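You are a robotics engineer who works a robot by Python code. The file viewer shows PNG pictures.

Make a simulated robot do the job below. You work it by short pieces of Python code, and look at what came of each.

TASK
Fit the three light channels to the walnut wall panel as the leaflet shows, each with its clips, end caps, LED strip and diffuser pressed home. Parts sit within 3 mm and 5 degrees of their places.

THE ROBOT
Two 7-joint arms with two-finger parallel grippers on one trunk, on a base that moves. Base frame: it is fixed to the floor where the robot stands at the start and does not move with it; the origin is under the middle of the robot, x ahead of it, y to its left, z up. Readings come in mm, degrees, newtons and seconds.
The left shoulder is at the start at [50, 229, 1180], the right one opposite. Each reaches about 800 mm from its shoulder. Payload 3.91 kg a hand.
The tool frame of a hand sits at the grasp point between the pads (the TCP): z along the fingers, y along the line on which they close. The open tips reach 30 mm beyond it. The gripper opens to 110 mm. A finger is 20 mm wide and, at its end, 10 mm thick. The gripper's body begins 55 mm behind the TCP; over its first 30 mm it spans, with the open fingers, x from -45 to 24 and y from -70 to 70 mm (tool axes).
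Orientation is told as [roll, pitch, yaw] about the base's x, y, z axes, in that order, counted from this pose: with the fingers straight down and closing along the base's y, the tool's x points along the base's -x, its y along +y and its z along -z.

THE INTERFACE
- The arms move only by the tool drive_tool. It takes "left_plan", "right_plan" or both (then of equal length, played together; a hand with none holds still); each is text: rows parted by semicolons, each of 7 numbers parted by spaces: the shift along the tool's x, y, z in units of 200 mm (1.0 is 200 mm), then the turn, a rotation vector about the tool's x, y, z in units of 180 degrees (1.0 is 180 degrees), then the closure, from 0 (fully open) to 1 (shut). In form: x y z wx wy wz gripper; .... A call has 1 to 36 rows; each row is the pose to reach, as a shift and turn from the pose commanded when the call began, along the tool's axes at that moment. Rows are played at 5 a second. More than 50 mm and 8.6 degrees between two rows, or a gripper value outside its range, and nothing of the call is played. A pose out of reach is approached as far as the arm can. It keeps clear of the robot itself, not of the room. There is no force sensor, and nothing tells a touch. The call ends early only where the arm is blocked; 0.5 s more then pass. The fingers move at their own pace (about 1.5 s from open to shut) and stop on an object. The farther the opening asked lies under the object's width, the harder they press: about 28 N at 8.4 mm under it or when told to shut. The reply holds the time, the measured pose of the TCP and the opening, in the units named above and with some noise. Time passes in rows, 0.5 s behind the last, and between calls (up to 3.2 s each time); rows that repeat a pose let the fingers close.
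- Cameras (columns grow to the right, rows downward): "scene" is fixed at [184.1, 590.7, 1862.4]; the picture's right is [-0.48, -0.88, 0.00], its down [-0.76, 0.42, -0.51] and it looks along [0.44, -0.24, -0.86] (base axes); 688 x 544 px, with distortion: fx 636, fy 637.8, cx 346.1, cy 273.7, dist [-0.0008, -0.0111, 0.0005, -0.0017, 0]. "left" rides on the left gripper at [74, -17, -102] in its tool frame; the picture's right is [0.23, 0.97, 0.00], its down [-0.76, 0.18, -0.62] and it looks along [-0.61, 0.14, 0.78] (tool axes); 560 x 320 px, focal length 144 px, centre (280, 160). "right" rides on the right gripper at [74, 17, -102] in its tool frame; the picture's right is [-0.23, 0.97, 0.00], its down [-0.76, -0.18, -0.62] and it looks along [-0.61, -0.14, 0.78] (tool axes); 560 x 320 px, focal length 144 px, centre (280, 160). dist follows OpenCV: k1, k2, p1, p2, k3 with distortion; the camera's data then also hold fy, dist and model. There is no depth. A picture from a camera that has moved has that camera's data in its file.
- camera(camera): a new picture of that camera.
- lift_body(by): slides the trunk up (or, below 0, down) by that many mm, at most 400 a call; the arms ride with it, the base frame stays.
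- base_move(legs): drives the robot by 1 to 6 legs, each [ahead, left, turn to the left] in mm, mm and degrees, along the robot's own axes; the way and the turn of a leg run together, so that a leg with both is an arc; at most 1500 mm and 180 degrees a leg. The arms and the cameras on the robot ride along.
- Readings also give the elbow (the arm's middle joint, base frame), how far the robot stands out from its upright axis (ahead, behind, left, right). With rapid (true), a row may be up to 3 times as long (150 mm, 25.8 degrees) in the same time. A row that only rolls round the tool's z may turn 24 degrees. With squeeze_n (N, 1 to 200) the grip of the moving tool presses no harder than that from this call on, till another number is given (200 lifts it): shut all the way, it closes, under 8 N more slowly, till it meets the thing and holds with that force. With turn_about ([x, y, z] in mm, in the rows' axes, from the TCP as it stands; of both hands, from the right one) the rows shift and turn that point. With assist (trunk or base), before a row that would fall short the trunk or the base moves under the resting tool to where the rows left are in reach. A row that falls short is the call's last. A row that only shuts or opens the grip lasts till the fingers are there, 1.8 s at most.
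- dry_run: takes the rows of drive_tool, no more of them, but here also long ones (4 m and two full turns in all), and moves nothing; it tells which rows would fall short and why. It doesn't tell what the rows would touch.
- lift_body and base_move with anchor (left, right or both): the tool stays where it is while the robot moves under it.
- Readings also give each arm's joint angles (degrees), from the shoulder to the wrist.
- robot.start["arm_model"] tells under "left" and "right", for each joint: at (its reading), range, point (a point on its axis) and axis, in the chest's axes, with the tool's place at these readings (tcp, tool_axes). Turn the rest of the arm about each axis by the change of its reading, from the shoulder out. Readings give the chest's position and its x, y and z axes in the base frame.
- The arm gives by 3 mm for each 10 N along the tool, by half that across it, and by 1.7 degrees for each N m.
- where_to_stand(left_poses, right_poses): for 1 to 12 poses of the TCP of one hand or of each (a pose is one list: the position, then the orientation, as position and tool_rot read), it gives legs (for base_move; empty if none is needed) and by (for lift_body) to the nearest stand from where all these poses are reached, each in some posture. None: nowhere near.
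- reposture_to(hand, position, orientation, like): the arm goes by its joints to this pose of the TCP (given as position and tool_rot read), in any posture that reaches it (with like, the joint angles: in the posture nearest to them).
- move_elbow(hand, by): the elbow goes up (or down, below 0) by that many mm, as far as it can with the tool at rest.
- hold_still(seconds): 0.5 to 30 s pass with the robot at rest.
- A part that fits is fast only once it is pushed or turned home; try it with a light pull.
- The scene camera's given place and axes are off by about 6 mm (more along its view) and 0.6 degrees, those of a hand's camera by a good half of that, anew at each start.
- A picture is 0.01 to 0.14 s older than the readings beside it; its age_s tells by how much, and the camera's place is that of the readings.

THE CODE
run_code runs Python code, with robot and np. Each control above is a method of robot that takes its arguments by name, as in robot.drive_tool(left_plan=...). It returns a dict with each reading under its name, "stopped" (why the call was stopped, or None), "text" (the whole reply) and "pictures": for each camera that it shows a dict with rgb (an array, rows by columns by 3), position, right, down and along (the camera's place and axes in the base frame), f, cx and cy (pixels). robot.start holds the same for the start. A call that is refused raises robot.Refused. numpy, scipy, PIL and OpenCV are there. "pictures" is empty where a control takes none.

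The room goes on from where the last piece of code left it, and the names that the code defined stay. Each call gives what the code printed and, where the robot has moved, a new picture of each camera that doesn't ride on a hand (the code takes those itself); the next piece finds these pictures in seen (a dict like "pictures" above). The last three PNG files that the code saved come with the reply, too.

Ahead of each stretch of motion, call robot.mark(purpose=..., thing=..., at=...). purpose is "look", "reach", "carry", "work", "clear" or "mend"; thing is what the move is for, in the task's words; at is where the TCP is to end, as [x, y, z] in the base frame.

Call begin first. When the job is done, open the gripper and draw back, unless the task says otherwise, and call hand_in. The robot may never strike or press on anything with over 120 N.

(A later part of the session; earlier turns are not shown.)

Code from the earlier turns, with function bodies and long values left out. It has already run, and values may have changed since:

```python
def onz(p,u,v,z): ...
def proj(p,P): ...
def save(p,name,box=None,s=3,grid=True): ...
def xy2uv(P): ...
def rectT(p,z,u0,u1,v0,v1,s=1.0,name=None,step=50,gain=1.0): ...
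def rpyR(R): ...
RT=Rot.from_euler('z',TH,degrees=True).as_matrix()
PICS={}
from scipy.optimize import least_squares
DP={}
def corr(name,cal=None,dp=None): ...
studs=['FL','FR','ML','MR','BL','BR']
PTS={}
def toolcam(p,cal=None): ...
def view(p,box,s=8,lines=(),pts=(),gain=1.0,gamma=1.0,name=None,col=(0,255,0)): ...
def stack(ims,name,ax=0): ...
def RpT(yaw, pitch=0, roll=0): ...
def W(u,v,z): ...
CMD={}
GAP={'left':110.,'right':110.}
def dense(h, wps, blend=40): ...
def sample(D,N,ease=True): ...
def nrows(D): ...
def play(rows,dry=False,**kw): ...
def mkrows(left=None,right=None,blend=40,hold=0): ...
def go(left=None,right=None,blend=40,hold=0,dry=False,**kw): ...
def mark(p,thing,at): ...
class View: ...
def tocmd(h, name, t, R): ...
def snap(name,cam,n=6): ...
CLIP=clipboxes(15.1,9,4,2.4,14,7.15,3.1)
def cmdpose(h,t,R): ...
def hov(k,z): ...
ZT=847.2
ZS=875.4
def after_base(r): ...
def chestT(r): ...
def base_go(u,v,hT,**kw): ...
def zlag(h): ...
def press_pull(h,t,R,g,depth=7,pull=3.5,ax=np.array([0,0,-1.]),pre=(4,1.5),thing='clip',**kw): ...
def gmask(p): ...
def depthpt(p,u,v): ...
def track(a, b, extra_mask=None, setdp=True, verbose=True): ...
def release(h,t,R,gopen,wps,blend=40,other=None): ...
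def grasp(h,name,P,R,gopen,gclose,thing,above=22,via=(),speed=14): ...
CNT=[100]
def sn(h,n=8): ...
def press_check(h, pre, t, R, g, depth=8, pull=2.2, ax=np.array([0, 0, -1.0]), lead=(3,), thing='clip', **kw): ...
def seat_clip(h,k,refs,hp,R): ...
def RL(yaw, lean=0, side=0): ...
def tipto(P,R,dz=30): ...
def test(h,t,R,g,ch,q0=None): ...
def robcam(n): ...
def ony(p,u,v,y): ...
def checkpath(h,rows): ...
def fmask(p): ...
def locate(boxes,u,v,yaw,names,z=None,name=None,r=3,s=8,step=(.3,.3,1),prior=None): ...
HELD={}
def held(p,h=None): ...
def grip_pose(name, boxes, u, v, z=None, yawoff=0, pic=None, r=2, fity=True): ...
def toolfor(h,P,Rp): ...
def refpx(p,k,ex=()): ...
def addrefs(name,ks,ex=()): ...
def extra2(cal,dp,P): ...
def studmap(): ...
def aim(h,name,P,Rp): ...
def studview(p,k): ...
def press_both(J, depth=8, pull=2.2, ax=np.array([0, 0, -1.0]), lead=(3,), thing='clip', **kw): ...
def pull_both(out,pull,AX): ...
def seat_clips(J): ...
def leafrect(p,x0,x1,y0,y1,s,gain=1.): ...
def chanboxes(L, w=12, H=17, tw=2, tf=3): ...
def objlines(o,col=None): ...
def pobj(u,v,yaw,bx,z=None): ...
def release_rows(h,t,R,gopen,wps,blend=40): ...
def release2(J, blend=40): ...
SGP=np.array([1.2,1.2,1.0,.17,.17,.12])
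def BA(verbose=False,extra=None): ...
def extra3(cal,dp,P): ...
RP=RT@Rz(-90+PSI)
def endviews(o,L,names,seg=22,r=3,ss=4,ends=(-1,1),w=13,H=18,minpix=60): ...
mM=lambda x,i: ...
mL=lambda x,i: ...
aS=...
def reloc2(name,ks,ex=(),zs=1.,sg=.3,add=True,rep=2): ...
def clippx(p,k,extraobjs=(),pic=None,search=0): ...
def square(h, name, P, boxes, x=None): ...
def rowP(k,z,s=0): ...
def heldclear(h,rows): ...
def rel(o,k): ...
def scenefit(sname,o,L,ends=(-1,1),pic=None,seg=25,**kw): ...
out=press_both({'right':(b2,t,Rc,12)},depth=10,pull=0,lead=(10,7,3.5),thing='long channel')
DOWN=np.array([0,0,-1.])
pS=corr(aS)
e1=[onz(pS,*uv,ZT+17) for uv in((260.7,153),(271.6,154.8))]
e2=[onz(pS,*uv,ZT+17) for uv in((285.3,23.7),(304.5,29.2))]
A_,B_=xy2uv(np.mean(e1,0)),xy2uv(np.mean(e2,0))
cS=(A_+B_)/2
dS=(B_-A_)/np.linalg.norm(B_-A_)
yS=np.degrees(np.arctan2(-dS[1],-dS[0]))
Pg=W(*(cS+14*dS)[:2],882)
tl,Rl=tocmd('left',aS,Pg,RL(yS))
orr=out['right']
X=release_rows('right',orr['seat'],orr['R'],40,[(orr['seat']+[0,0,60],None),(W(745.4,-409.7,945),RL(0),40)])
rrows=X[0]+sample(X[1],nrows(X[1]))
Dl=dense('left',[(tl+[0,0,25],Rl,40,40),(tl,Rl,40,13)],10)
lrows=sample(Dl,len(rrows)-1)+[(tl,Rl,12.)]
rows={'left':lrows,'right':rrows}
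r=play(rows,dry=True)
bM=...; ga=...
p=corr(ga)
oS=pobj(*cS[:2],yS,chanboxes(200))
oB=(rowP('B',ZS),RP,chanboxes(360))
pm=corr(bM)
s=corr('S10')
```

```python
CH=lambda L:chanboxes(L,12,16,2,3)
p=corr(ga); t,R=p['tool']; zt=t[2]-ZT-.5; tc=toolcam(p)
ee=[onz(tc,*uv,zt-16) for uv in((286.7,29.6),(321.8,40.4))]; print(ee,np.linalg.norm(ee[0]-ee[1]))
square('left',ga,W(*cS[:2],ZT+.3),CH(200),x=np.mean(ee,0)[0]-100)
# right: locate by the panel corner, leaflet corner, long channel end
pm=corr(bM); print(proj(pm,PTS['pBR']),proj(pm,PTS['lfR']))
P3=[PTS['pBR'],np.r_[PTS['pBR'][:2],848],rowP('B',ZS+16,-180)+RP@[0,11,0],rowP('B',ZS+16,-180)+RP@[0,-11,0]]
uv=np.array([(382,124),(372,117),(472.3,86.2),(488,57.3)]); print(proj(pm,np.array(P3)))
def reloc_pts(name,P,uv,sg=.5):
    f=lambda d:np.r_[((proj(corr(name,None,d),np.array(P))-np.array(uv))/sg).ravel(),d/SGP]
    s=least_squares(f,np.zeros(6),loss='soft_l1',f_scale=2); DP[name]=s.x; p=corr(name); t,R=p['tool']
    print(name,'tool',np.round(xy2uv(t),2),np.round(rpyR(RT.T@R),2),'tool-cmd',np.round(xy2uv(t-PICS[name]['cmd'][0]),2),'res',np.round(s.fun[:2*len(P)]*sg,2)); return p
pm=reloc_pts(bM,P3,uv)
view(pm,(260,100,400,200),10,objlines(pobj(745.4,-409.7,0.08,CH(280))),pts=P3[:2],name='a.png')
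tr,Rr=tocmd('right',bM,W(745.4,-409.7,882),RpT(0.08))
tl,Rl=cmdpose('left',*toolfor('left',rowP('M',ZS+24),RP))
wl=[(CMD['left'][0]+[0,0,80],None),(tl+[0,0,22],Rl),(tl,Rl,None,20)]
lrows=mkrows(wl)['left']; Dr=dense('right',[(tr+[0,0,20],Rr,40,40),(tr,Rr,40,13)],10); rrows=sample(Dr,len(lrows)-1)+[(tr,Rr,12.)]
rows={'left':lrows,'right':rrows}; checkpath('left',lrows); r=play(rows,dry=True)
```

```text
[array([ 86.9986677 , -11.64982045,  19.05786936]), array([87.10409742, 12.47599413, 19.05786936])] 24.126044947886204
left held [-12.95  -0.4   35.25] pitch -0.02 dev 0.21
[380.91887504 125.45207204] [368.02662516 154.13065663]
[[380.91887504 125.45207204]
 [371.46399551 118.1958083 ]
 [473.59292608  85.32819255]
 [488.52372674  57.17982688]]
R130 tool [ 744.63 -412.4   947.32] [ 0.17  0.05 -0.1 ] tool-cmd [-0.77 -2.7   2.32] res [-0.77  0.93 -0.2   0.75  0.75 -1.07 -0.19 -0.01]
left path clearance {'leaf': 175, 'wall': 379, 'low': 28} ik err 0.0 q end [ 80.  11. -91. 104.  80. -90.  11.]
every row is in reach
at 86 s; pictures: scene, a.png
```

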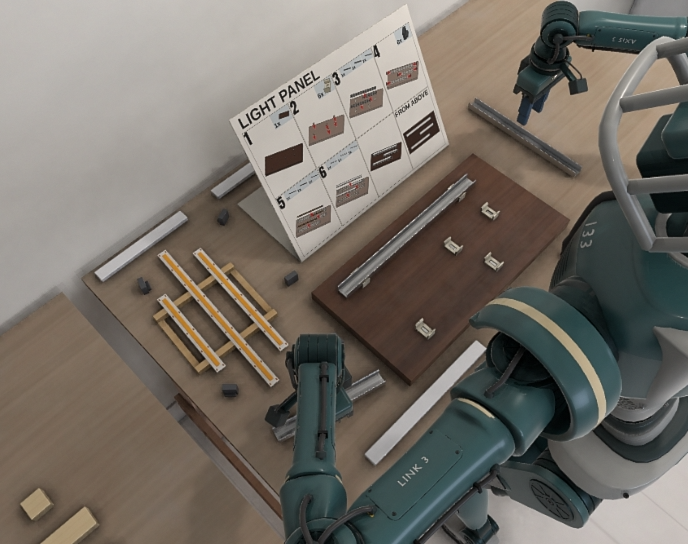

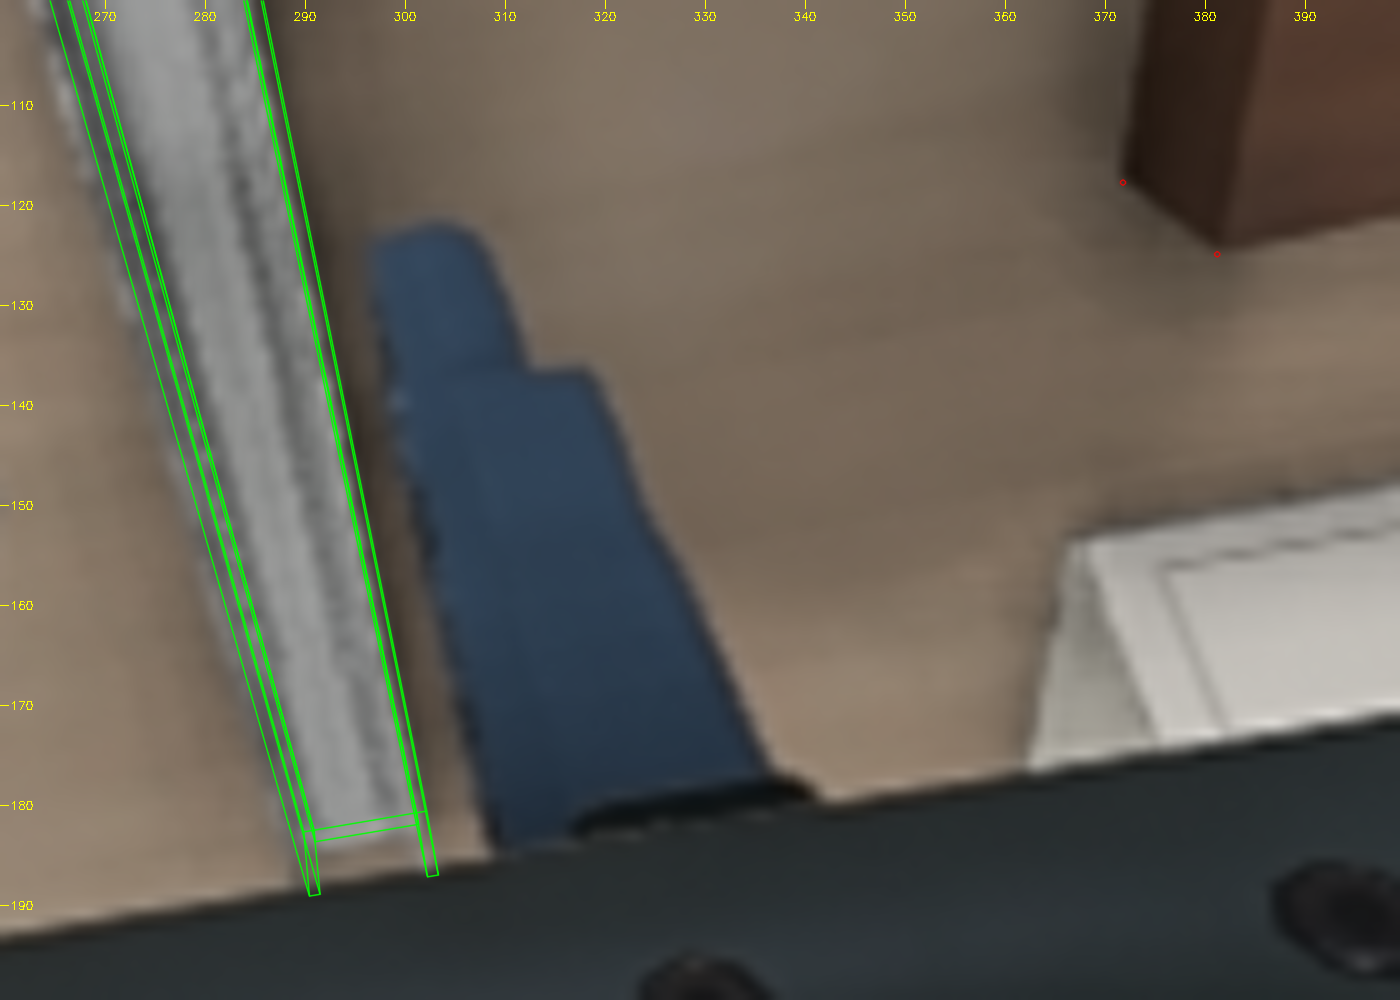

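```python
tr,Rr=tocmd('right',bM,W(745.4,-411.5,883.2),RpT(0.08))
Dr=dense('right',[(tr+[0,0,20],Rr,40,40),(tr,Rr,40,13)],10); rrows=sample(Dr,len(lrows)-1)+[(tr,Rr,12.)]
mark('carry','short channel',rowP('M',908)); play({'left':lrows,'right':rrows})
a=sn('left'); gb=sn('right'); snap('S11','scene',12)
p=corr(a); stack([view(p,(0,0,560,220),2.8,objlines(held(p)),pts=[PTS[k] for k in studs]),view(corr(gb),(0,0,560,220),2.8,pts=[PTS[k] for k in studs+['pBR']])],'a.png')
```

```text
left at [ 660.5 -120.4  932. ] [  0.2   0.  -89.7] meas-cmd [-0.9  0.5 -1.6] [-0.  -0.2 -0.3] gap 23.0 q [79.6, 10.7, -89.9, 104.7, 79.4, -90.8, 10.4] t 89.5
right at [ 747.3 -410.4  883.6] [-0.2  0.   0.2] meas-cmd [ 1.1 -1.6  2.7] [-0.   0.1  0. ] gap 22.9 q [76.5, 57.3, -90.8, 95.0, -98.7, 78.7, -147.7] t 89.5
{"left joints allow a turn about the tool's z of": [180.0, -170.0], "right joints allow a turn about the tool's z of": [320.0, -20.0]}
bias left [-0.71 -0.2  -1.29] [-0.04 -0.12 -0.31]
bias right [ 0.83 -0.66  1.27] [-0.01  0.09 -0.04]
at 89 s; pictures: scene, a.png
```

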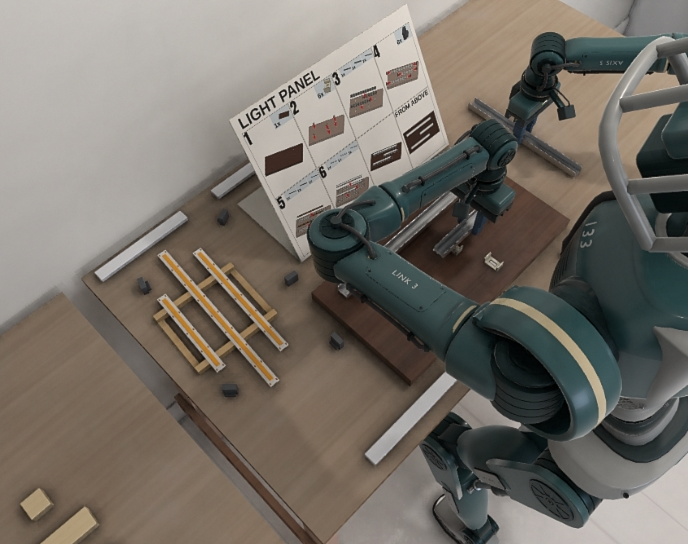

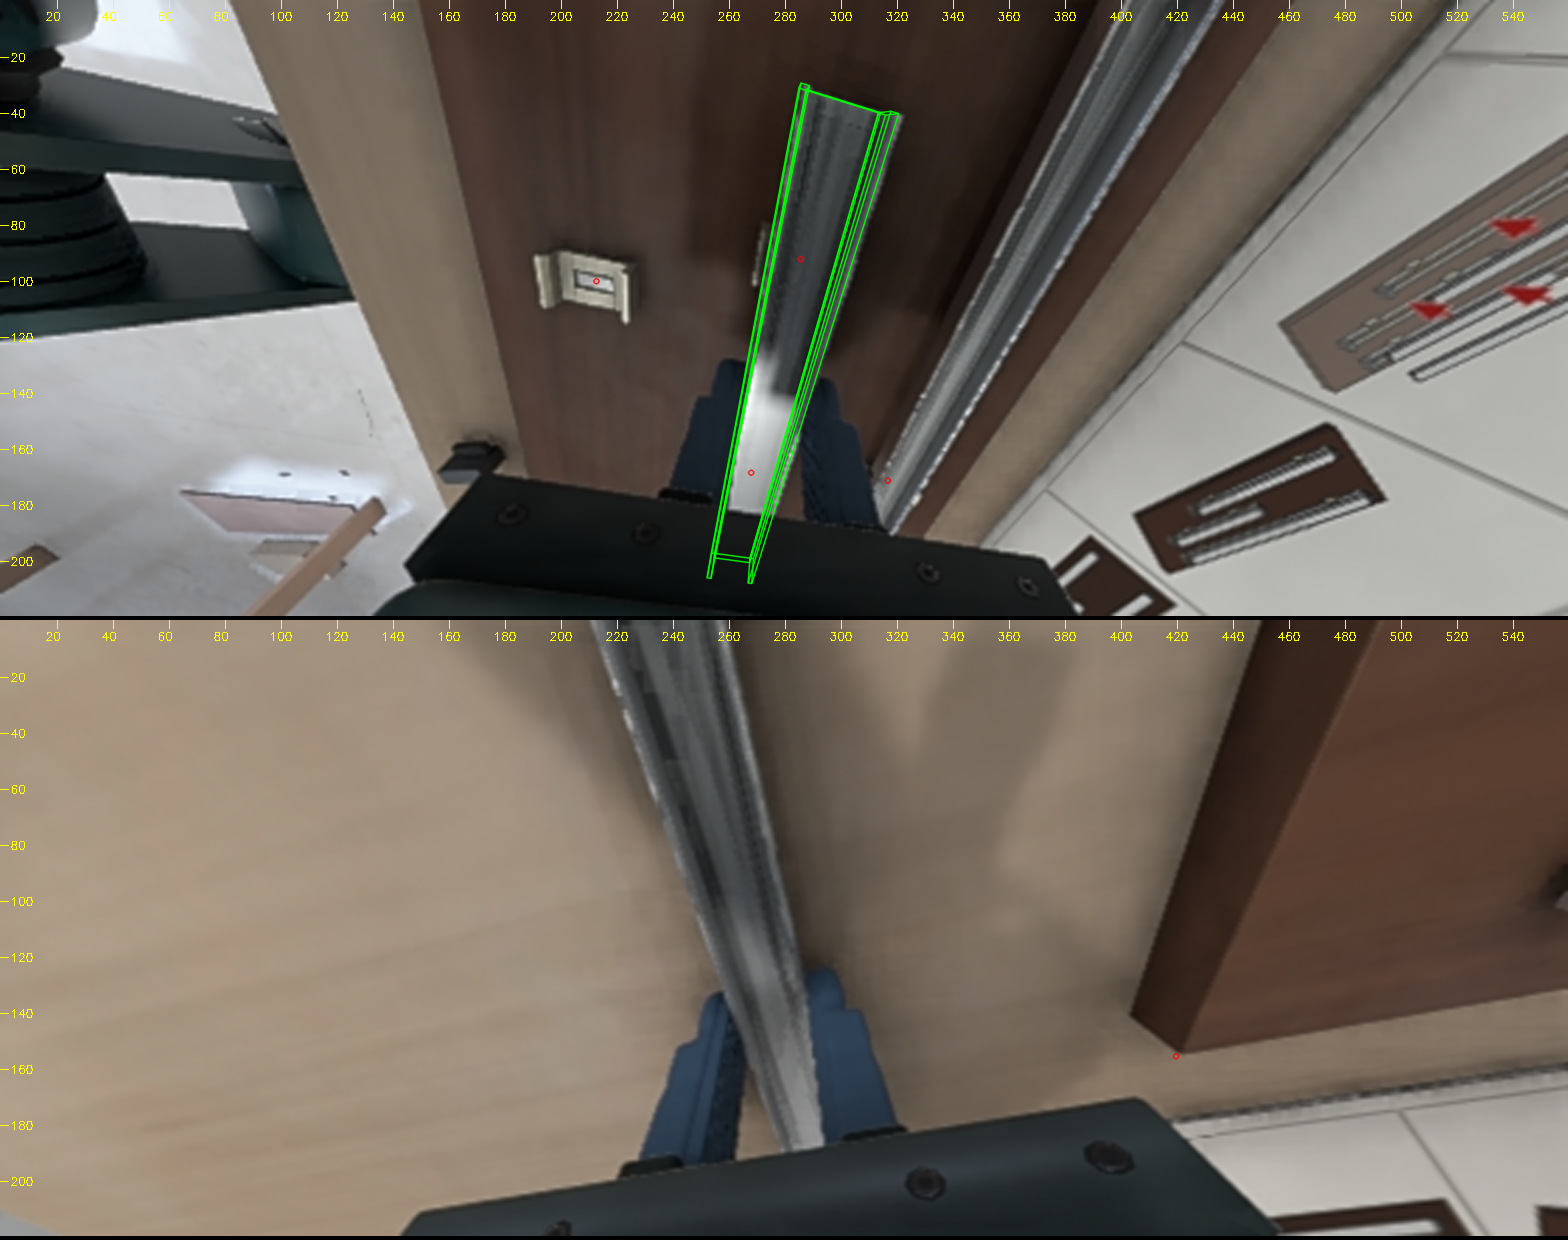

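```python
ti,Ri,bx=HELD['left']; ti[1]=0.0
p=reloc2(a,['FR']); print(rel(held(p),'M'))
t,Rc=aim('left',a,rowP('M',ZS+12.5),RP); go(left=[(t,Rc,None,10)])
a2=sn('left'); track(a,a2); p=reloc2(a2,['FR']); print(rel(held(p),'M'))
snap('S12','scene',12)
L=objlines(held(p))+objlines((np.r_[PTS['ML'][:2],ZS-4],RP,CLIP[4:6]),(255,0,0))
stack([view(p,(250,20,340,130),8),view(p,(250,20,340,130),8,L)],'a.png',1)
view(corr('S12'),(425,215,485,265),14,objlines(held(p)),name='b.png');
```

```text
L131 tool [ 661.01 -120.68  932.1 ] [  0.13  -0.02 -89.72] tool-cmd [-0.39  0.18 -1.48] res [ 0.03 -0.03]
off(along-left 0.25, u -0.41, z 21.49) rot [ 0.13 -0.03 -0.32]
left at [ 661.7 -120.7  925.2] [  0.2  -0.1 -89.2] meas-cmd [-0.1  0.4  0.6] [-0.1 -0.3 -0.1] gap 23.0 q [78.8, 10.9, -90.6, 104.3, 78.5, -90.1, 10.5] t 90.2
{"left joints allow a turn about the tool's z of": [180.0, -170.0]}
bias left [ 0.11 -0.04  0.11] [-0.14 -0.36 -0.09]
 track L131 -> L133 n 121 med 0.12 moved [ 0.79  0.7  -8.78] rot [0.03 0.01 0.5 ] tool [ 661.79 -119.99  923.32] tool-cmd [-0.03  1.14 -1.31]
L133 tool [ 662.07 -119.69  924.29] [  0.25  -0.07 -89.19] tool-cmd [ 0.25  1.44 -0.34] res [ 0.03 -0.1 ]
off(along-left 1.20, u 0.85, z 13.69) rot [ 0.25 -0.09  0.21]
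at 90 s; pictures: scene, a.png, b.png
```

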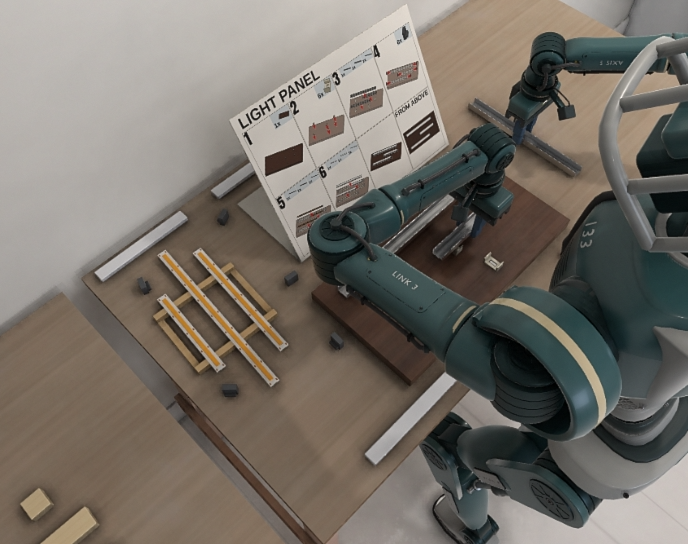

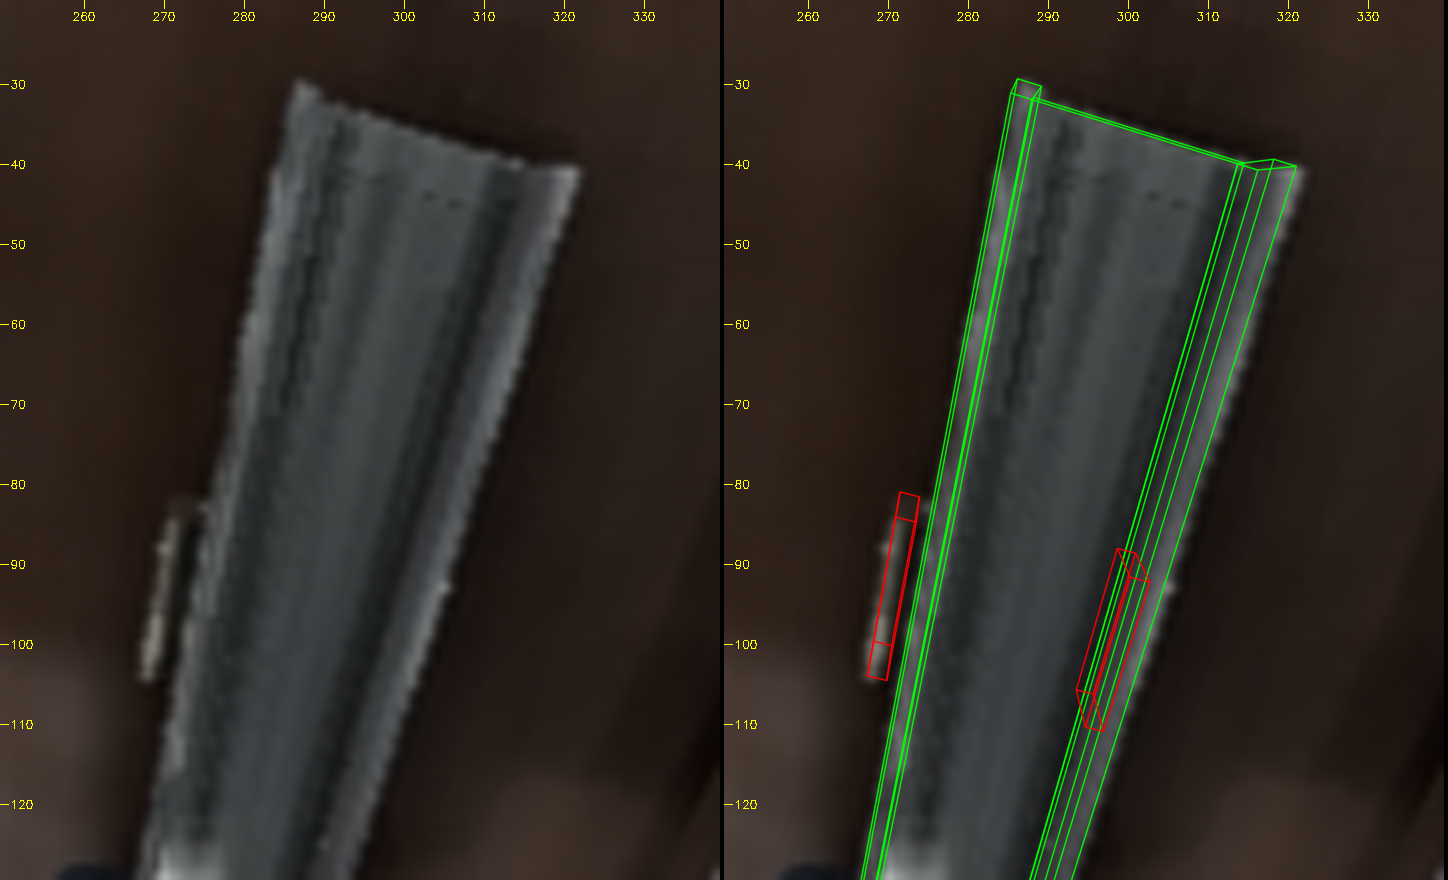

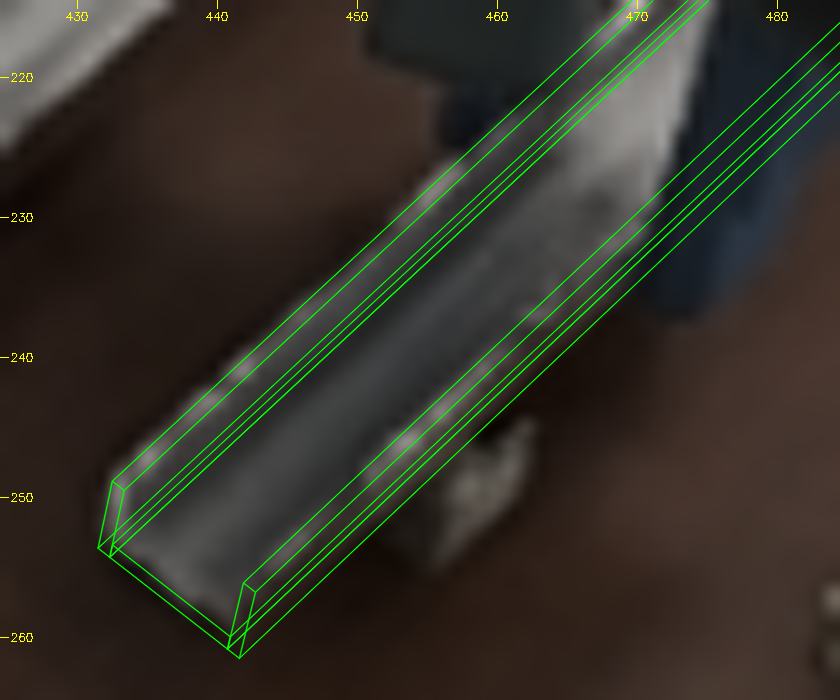

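```python
t,Rc=aim('left',a2,rowP('M',ZS),RP); t=t+W(-.5,.2,0)
out=press_both({'left':(a2,t,Rc,12)},depth=10,pull=2.5,lead=(10,7,3.5),thing='short channel')
print(rel(held(corr(out['left']['pic2'])),'M'))
view(corr(gb),(395,110,450,165),14,pts=[PTS['pBR'],np.r_[PTS['pBR'][:2],848]],name='a.png');
```

```text
left at [ 661.4 -120.9  908.5] [ -0.3   0.1 -89.3] meas-cmd [0.7 1.2 7.5] [-0.  -0.1 -0. ] gap 23.0 q [77.9, 10.6, -92.6, 103.1, 77.7, -88.0, 10.0] t 91.6
{"left joints allow a turn about the tool's z of": [180.0, -170.0]}
bias left [0.99 0.53 7.1 ] [-0.05 -0.11  0.03]
 track L133 -> L134 n 140 med 0.61 moved [ -0.16  -0.73 -16.32] rot [-0.01  0.33 -0.16] tool [ 661.91 -120.42  907.97] tool-cmd [1.23 1.77 6.96]
  left seat-aim [ 0.98  0.33 -2.69] force ~24 N
left at [ 661.3 -121.   908.5] [ -0.3   0.2 -89.3] meas-cmd [-0.3  0.8 -2.3] [ 0.1 -0.1 -0. ] gap 23.0 q [78.0, 10.6, -92.5, 103.3, 77.8, -88.2, 10.1] t 92.3
{"left joints allow a turn about the tool's z of": [180.0, -170.0]}
bias left [-0.    0.13 -2.67] [ 0.05 -0.09  0.03]
  left PULL moved -0.12 [ 0.06  0.03 -0.12]
off(along-left 0.49, u 0.46, z -2.75) rot [-0.15 -0.1   0.03]
at 92 s; pictures: scene, a.png
```

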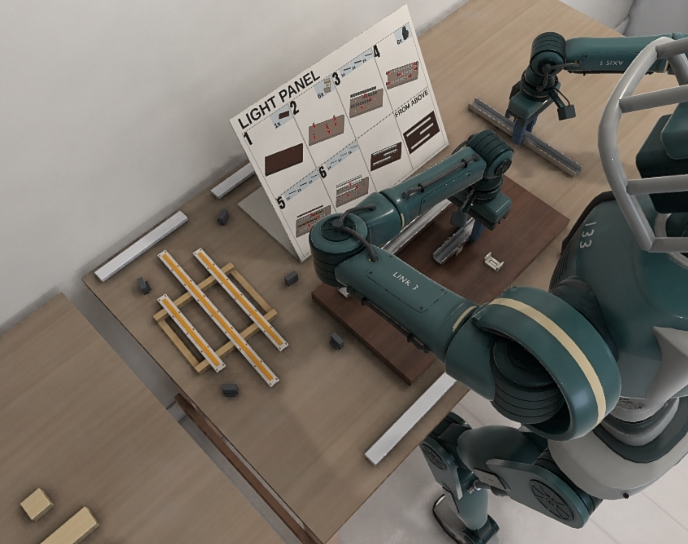

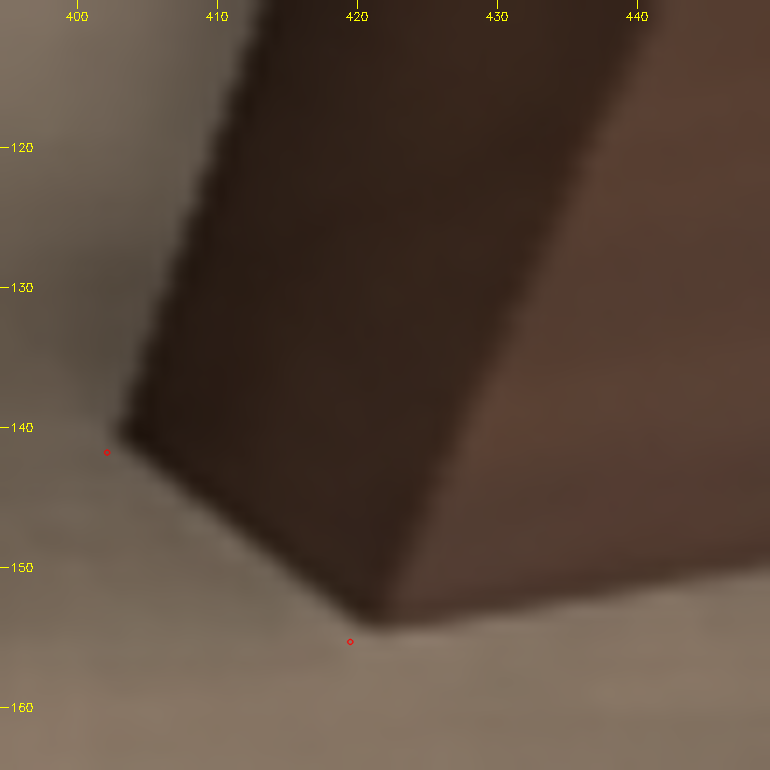

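```python
import inspect
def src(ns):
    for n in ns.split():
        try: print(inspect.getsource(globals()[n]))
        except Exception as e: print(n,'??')
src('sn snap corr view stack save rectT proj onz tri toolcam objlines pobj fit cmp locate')
```

```text
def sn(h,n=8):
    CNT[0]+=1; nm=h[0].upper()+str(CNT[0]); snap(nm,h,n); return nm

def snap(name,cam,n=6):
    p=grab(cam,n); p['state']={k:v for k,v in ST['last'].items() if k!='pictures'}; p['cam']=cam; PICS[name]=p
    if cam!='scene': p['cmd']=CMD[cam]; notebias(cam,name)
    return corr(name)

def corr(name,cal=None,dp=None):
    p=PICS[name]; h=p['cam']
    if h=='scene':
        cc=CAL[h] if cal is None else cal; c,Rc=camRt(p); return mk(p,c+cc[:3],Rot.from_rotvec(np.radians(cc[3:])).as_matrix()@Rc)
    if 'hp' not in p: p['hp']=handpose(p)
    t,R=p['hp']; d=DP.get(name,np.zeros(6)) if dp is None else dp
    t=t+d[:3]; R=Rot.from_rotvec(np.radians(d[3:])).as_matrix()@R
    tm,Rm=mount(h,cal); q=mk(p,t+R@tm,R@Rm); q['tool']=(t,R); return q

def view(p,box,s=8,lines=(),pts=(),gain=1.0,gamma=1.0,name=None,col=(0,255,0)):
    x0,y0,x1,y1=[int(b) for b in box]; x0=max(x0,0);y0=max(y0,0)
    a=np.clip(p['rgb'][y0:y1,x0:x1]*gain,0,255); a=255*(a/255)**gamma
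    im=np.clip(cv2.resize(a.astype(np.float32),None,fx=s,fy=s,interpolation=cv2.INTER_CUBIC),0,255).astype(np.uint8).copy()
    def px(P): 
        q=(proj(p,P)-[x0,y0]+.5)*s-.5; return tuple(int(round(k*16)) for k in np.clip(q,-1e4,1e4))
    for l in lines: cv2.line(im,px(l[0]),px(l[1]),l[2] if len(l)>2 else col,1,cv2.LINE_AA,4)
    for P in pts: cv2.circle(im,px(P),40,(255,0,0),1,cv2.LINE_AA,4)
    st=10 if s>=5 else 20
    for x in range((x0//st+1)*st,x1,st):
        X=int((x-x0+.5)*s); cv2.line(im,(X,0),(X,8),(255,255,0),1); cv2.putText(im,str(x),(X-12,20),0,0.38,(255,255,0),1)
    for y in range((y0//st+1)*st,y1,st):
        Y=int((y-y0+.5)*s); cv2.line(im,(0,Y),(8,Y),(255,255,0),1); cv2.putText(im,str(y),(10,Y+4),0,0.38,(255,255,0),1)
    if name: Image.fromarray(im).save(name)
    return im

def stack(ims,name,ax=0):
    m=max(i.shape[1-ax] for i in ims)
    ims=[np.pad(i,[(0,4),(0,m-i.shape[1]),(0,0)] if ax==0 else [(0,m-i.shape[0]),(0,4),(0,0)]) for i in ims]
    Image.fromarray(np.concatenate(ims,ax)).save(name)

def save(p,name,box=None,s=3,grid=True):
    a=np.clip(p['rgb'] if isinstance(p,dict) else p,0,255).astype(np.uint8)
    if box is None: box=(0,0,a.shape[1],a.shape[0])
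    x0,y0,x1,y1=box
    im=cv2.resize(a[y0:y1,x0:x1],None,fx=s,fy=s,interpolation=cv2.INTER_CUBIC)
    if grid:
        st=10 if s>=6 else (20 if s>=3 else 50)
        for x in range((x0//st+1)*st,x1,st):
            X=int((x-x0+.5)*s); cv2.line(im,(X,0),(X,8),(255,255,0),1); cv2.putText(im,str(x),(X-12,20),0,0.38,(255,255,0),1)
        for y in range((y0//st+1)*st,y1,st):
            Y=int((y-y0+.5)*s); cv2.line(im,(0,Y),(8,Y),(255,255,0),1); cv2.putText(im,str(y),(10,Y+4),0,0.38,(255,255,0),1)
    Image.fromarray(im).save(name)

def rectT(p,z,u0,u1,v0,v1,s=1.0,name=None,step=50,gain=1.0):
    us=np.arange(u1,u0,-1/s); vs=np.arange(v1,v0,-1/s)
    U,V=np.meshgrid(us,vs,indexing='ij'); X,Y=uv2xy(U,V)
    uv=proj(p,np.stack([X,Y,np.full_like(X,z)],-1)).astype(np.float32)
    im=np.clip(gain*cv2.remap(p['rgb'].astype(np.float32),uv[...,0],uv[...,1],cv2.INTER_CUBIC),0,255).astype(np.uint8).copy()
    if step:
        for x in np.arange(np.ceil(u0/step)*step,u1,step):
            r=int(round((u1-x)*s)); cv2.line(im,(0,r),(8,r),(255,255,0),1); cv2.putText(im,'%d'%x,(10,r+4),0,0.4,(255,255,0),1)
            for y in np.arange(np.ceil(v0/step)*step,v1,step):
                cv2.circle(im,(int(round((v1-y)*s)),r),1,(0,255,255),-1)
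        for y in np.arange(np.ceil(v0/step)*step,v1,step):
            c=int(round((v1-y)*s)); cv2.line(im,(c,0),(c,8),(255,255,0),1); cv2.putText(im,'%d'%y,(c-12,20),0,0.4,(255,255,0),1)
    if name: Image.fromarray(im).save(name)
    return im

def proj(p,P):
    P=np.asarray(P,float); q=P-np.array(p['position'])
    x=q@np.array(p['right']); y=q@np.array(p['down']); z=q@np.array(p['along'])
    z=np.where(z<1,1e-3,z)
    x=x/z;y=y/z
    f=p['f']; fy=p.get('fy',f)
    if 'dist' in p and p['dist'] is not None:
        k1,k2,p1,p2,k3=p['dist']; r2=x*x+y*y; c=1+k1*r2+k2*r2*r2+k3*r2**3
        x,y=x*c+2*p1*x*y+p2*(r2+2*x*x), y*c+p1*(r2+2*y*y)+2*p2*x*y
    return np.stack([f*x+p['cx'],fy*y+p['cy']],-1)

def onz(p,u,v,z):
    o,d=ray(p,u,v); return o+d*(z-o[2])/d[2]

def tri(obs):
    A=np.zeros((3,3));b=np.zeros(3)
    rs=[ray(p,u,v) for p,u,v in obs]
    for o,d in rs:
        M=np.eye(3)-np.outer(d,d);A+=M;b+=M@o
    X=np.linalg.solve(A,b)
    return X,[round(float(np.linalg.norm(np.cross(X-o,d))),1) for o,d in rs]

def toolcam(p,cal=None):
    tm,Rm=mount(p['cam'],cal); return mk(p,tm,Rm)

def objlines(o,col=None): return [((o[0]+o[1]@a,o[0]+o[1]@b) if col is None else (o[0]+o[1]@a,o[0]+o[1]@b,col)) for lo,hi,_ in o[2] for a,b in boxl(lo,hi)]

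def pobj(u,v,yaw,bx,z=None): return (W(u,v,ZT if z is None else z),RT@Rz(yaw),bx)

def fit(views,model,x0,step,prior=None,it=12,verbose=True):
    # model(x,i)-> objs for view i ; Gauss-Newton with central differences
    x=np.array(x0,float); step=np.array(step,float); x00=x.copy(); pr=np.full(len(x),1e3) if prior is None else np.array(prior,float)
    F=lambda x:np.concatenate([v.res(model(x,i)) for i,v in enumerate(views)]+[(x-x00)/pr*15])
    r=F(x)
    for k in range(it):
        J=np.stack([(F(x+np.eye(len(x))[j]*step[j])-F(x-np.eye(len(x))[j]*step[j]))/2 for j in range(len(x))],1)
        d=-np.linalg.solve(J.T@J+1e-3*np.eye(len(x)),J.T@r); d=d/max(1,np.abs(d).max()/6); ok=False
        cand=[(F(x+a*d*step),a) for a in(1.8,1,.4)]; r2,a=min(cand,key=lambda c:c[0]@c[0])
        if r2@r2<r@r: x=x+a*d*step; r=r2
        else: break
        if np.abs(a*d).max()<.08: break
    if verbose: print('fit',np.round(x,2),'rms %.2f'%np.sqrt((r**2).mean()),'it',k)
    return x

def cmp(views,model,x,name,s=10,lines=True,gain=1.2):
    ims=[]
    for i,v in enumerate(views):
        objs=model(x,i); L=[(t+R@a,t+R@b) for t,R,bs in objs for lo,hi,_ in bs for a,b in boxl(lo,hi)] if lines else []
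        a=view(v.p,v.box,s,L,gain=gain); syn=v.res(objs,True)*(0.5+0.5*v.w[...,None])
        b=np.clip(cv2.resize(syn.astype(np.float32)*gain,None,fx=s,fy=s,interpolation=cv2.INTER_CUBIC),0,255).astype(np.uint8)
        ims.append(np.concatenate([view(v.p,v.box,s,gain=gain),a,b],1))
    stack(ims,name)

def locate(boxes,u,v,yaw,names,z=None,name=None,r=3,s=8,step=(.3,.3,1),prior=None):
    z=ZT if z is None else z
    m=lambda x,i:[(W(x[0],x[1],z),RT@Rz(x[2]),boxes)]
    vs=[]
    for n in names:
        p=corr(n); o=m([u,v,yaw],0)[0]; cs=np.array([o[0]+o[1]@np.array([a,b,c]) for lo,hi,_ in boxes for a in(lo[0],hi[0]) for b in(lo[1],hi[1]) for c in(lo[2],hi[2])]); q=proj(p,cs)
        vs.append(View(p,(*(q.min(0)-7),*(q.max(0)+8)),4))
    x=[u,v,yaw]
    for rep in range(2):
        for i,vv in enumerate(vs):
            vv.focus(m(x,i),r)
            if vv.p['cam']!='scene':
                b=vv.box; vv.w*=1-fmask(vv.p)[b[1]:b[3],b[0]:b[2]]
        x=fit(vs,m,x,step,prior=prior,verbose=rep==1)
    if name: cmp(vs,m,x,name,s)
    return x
at 92 s; pictures: none, as the robot has not moved
```

```python
import io,contextlib
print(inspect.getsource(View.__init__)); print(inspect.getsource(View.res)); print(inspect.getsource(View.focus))
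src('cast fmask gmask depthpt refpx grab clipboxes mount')
sc=sn('scene'); save(corr(sc),'s.png',s=2)
print(sc,CNT,gb, out.keys(), out['left']['seat'], GAP)
a=sn('left'); b=sn('right'); stack([view(corr(a),(0,0,560,320),2),view(corr(b),(0,0,560,320),2)],'h.png'); print(a,b)
rectT(corr(sc),ZT+10,440,1130,-520,470,1.3,'r.png')
```

```text
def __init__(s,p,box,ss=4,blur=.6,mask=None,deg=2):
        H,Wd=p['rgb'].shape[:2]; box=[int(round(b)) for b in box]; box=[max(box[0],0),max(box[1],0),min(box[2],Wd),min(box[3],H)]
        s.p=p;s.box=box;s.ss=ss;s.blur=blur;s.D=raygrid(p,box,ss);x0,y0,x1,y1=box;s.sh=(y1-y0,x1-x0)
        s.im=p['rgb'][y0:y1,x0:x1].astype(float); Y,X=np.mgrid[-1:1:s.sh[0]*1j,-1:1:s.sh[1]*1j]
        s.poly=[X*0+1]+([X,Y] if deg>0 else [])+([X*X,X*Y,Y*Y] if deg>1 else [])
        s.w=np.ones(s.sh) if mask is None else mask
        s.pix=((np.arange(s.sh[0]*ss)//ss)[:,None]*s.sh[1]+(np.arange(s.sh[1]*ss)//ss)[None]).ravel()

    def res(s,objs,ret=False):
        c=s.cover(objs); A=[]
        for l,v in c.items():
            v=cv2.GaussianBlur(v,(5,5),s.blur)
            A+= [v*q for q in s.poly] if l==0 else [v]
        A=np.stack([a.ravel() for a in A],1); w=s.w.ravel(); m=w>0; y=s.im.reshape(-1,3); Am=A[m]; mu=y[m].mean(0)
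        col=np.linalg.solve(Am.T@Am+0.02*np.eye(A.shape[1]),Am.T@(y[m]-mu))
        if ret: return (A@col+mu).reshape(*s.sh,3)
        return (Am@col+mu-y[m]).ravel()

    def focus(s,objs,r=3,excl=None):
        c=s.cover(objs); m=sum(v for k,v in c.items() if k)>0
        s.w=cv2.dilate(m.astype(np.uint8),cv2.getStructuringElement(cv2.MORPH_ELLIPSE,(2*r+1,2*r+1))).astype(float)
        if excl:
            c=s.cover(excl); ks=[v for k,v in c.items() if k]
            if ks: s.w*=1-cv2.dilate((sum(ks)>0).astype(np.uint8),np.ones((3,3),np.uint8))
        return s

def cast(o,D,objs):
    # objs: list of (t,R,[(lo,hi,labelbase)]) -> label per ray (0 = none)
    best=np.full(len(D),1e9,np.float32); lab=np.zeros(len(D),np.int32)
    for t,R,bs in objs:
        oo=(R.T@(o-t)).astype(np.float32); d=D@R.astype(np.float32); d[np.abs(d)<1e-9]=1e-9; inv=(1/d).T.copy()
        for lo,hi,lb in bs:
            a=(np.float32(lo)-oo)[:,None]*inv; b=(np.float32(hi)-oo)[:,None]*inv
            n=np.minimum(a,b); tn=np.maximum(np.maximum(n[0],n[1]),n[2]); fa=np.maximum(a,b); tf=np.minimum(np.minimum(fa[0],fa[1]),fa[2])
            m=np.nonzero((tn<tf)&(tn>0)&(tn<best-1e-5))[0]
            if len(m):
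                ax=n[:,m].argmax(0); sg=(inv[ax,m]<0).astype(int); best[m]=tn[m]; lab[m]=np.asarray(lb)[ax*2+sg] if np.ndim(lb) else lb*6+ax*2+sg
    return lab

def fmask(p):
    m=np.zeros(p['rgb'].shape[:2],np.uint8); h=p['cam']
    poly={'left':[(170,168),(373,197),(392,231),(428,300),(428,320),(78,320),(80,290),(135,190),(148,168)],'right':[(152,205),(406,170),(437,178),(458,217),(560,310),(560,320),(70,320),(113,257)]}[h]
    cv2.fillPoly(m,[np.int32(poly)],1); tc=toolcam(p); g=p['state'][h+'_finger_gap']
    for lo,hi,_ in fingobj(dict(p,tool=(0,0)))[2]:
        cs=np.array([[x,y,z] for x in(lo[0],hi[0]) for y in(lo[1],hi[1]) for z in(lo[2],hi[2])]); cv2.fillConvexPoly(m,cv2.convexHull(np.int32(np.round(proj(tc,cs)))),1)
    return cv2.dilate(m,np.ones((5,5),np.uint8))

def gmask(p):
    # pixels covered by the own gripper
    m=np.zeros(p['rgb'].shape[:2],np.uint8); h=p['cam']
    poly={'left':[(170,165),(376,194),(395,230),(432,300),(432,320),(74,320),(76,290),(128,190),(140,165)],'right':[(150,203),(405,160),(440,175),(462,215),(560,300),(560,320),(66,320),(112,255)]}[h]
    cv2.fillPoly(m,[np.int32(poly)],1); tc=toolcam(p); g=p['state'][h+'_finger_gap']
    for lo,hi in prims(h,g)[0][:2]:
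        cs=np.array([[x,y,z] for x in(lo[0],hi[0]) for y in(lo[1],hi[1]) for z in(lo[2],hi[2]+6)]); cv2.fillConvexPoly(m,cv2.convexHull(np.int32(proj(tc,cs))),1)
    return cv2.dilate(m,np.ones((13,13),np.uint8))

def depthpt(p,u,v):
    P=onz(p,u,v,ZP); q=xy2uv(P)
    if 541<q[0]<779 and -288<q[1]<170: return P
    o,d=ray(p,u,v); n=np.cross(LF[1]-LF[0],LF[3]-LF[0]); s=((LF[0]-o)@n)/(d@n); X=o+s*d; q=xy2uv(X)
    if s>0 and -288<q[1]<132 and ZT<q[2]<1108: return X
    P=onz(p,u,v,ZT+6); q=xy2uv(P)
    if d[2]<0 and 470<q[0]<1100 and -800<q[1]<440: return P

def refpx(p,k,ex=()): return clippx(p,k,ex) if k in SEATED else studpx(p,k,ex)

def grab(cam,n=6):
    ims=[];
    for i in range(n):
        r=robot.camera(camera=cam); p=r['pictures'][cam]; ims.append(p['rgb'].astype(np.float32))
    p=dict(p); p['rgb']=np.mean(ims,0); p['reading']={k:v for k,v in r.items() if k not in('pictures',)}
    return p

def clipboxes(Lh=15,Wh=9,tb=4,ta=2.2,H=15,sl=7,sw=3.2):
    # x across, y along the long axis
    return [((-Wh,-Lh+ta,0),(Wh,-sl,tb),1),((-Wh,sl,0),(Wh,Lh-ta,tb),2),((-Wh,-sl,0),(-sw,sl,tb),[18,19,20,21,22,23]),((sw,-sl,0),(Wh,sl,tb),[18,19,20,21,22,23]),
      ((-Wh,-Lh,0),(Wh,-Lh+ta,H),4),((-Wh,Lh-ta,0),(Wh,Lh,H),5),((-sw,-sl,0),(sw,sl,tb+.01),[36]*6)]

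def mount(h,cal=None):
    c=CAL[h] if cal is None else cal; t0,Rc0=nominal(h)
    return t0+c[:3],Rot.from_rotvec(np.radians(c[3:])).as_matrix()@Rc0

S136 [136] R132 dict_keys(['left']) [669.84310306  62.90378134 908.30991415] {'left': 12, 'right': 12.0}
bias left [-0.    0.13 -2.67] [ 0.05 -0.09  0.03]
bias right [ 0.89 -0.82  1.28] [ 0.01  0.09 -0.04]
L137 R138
at 92 s; pictures: s.png, h.png, r.png
```

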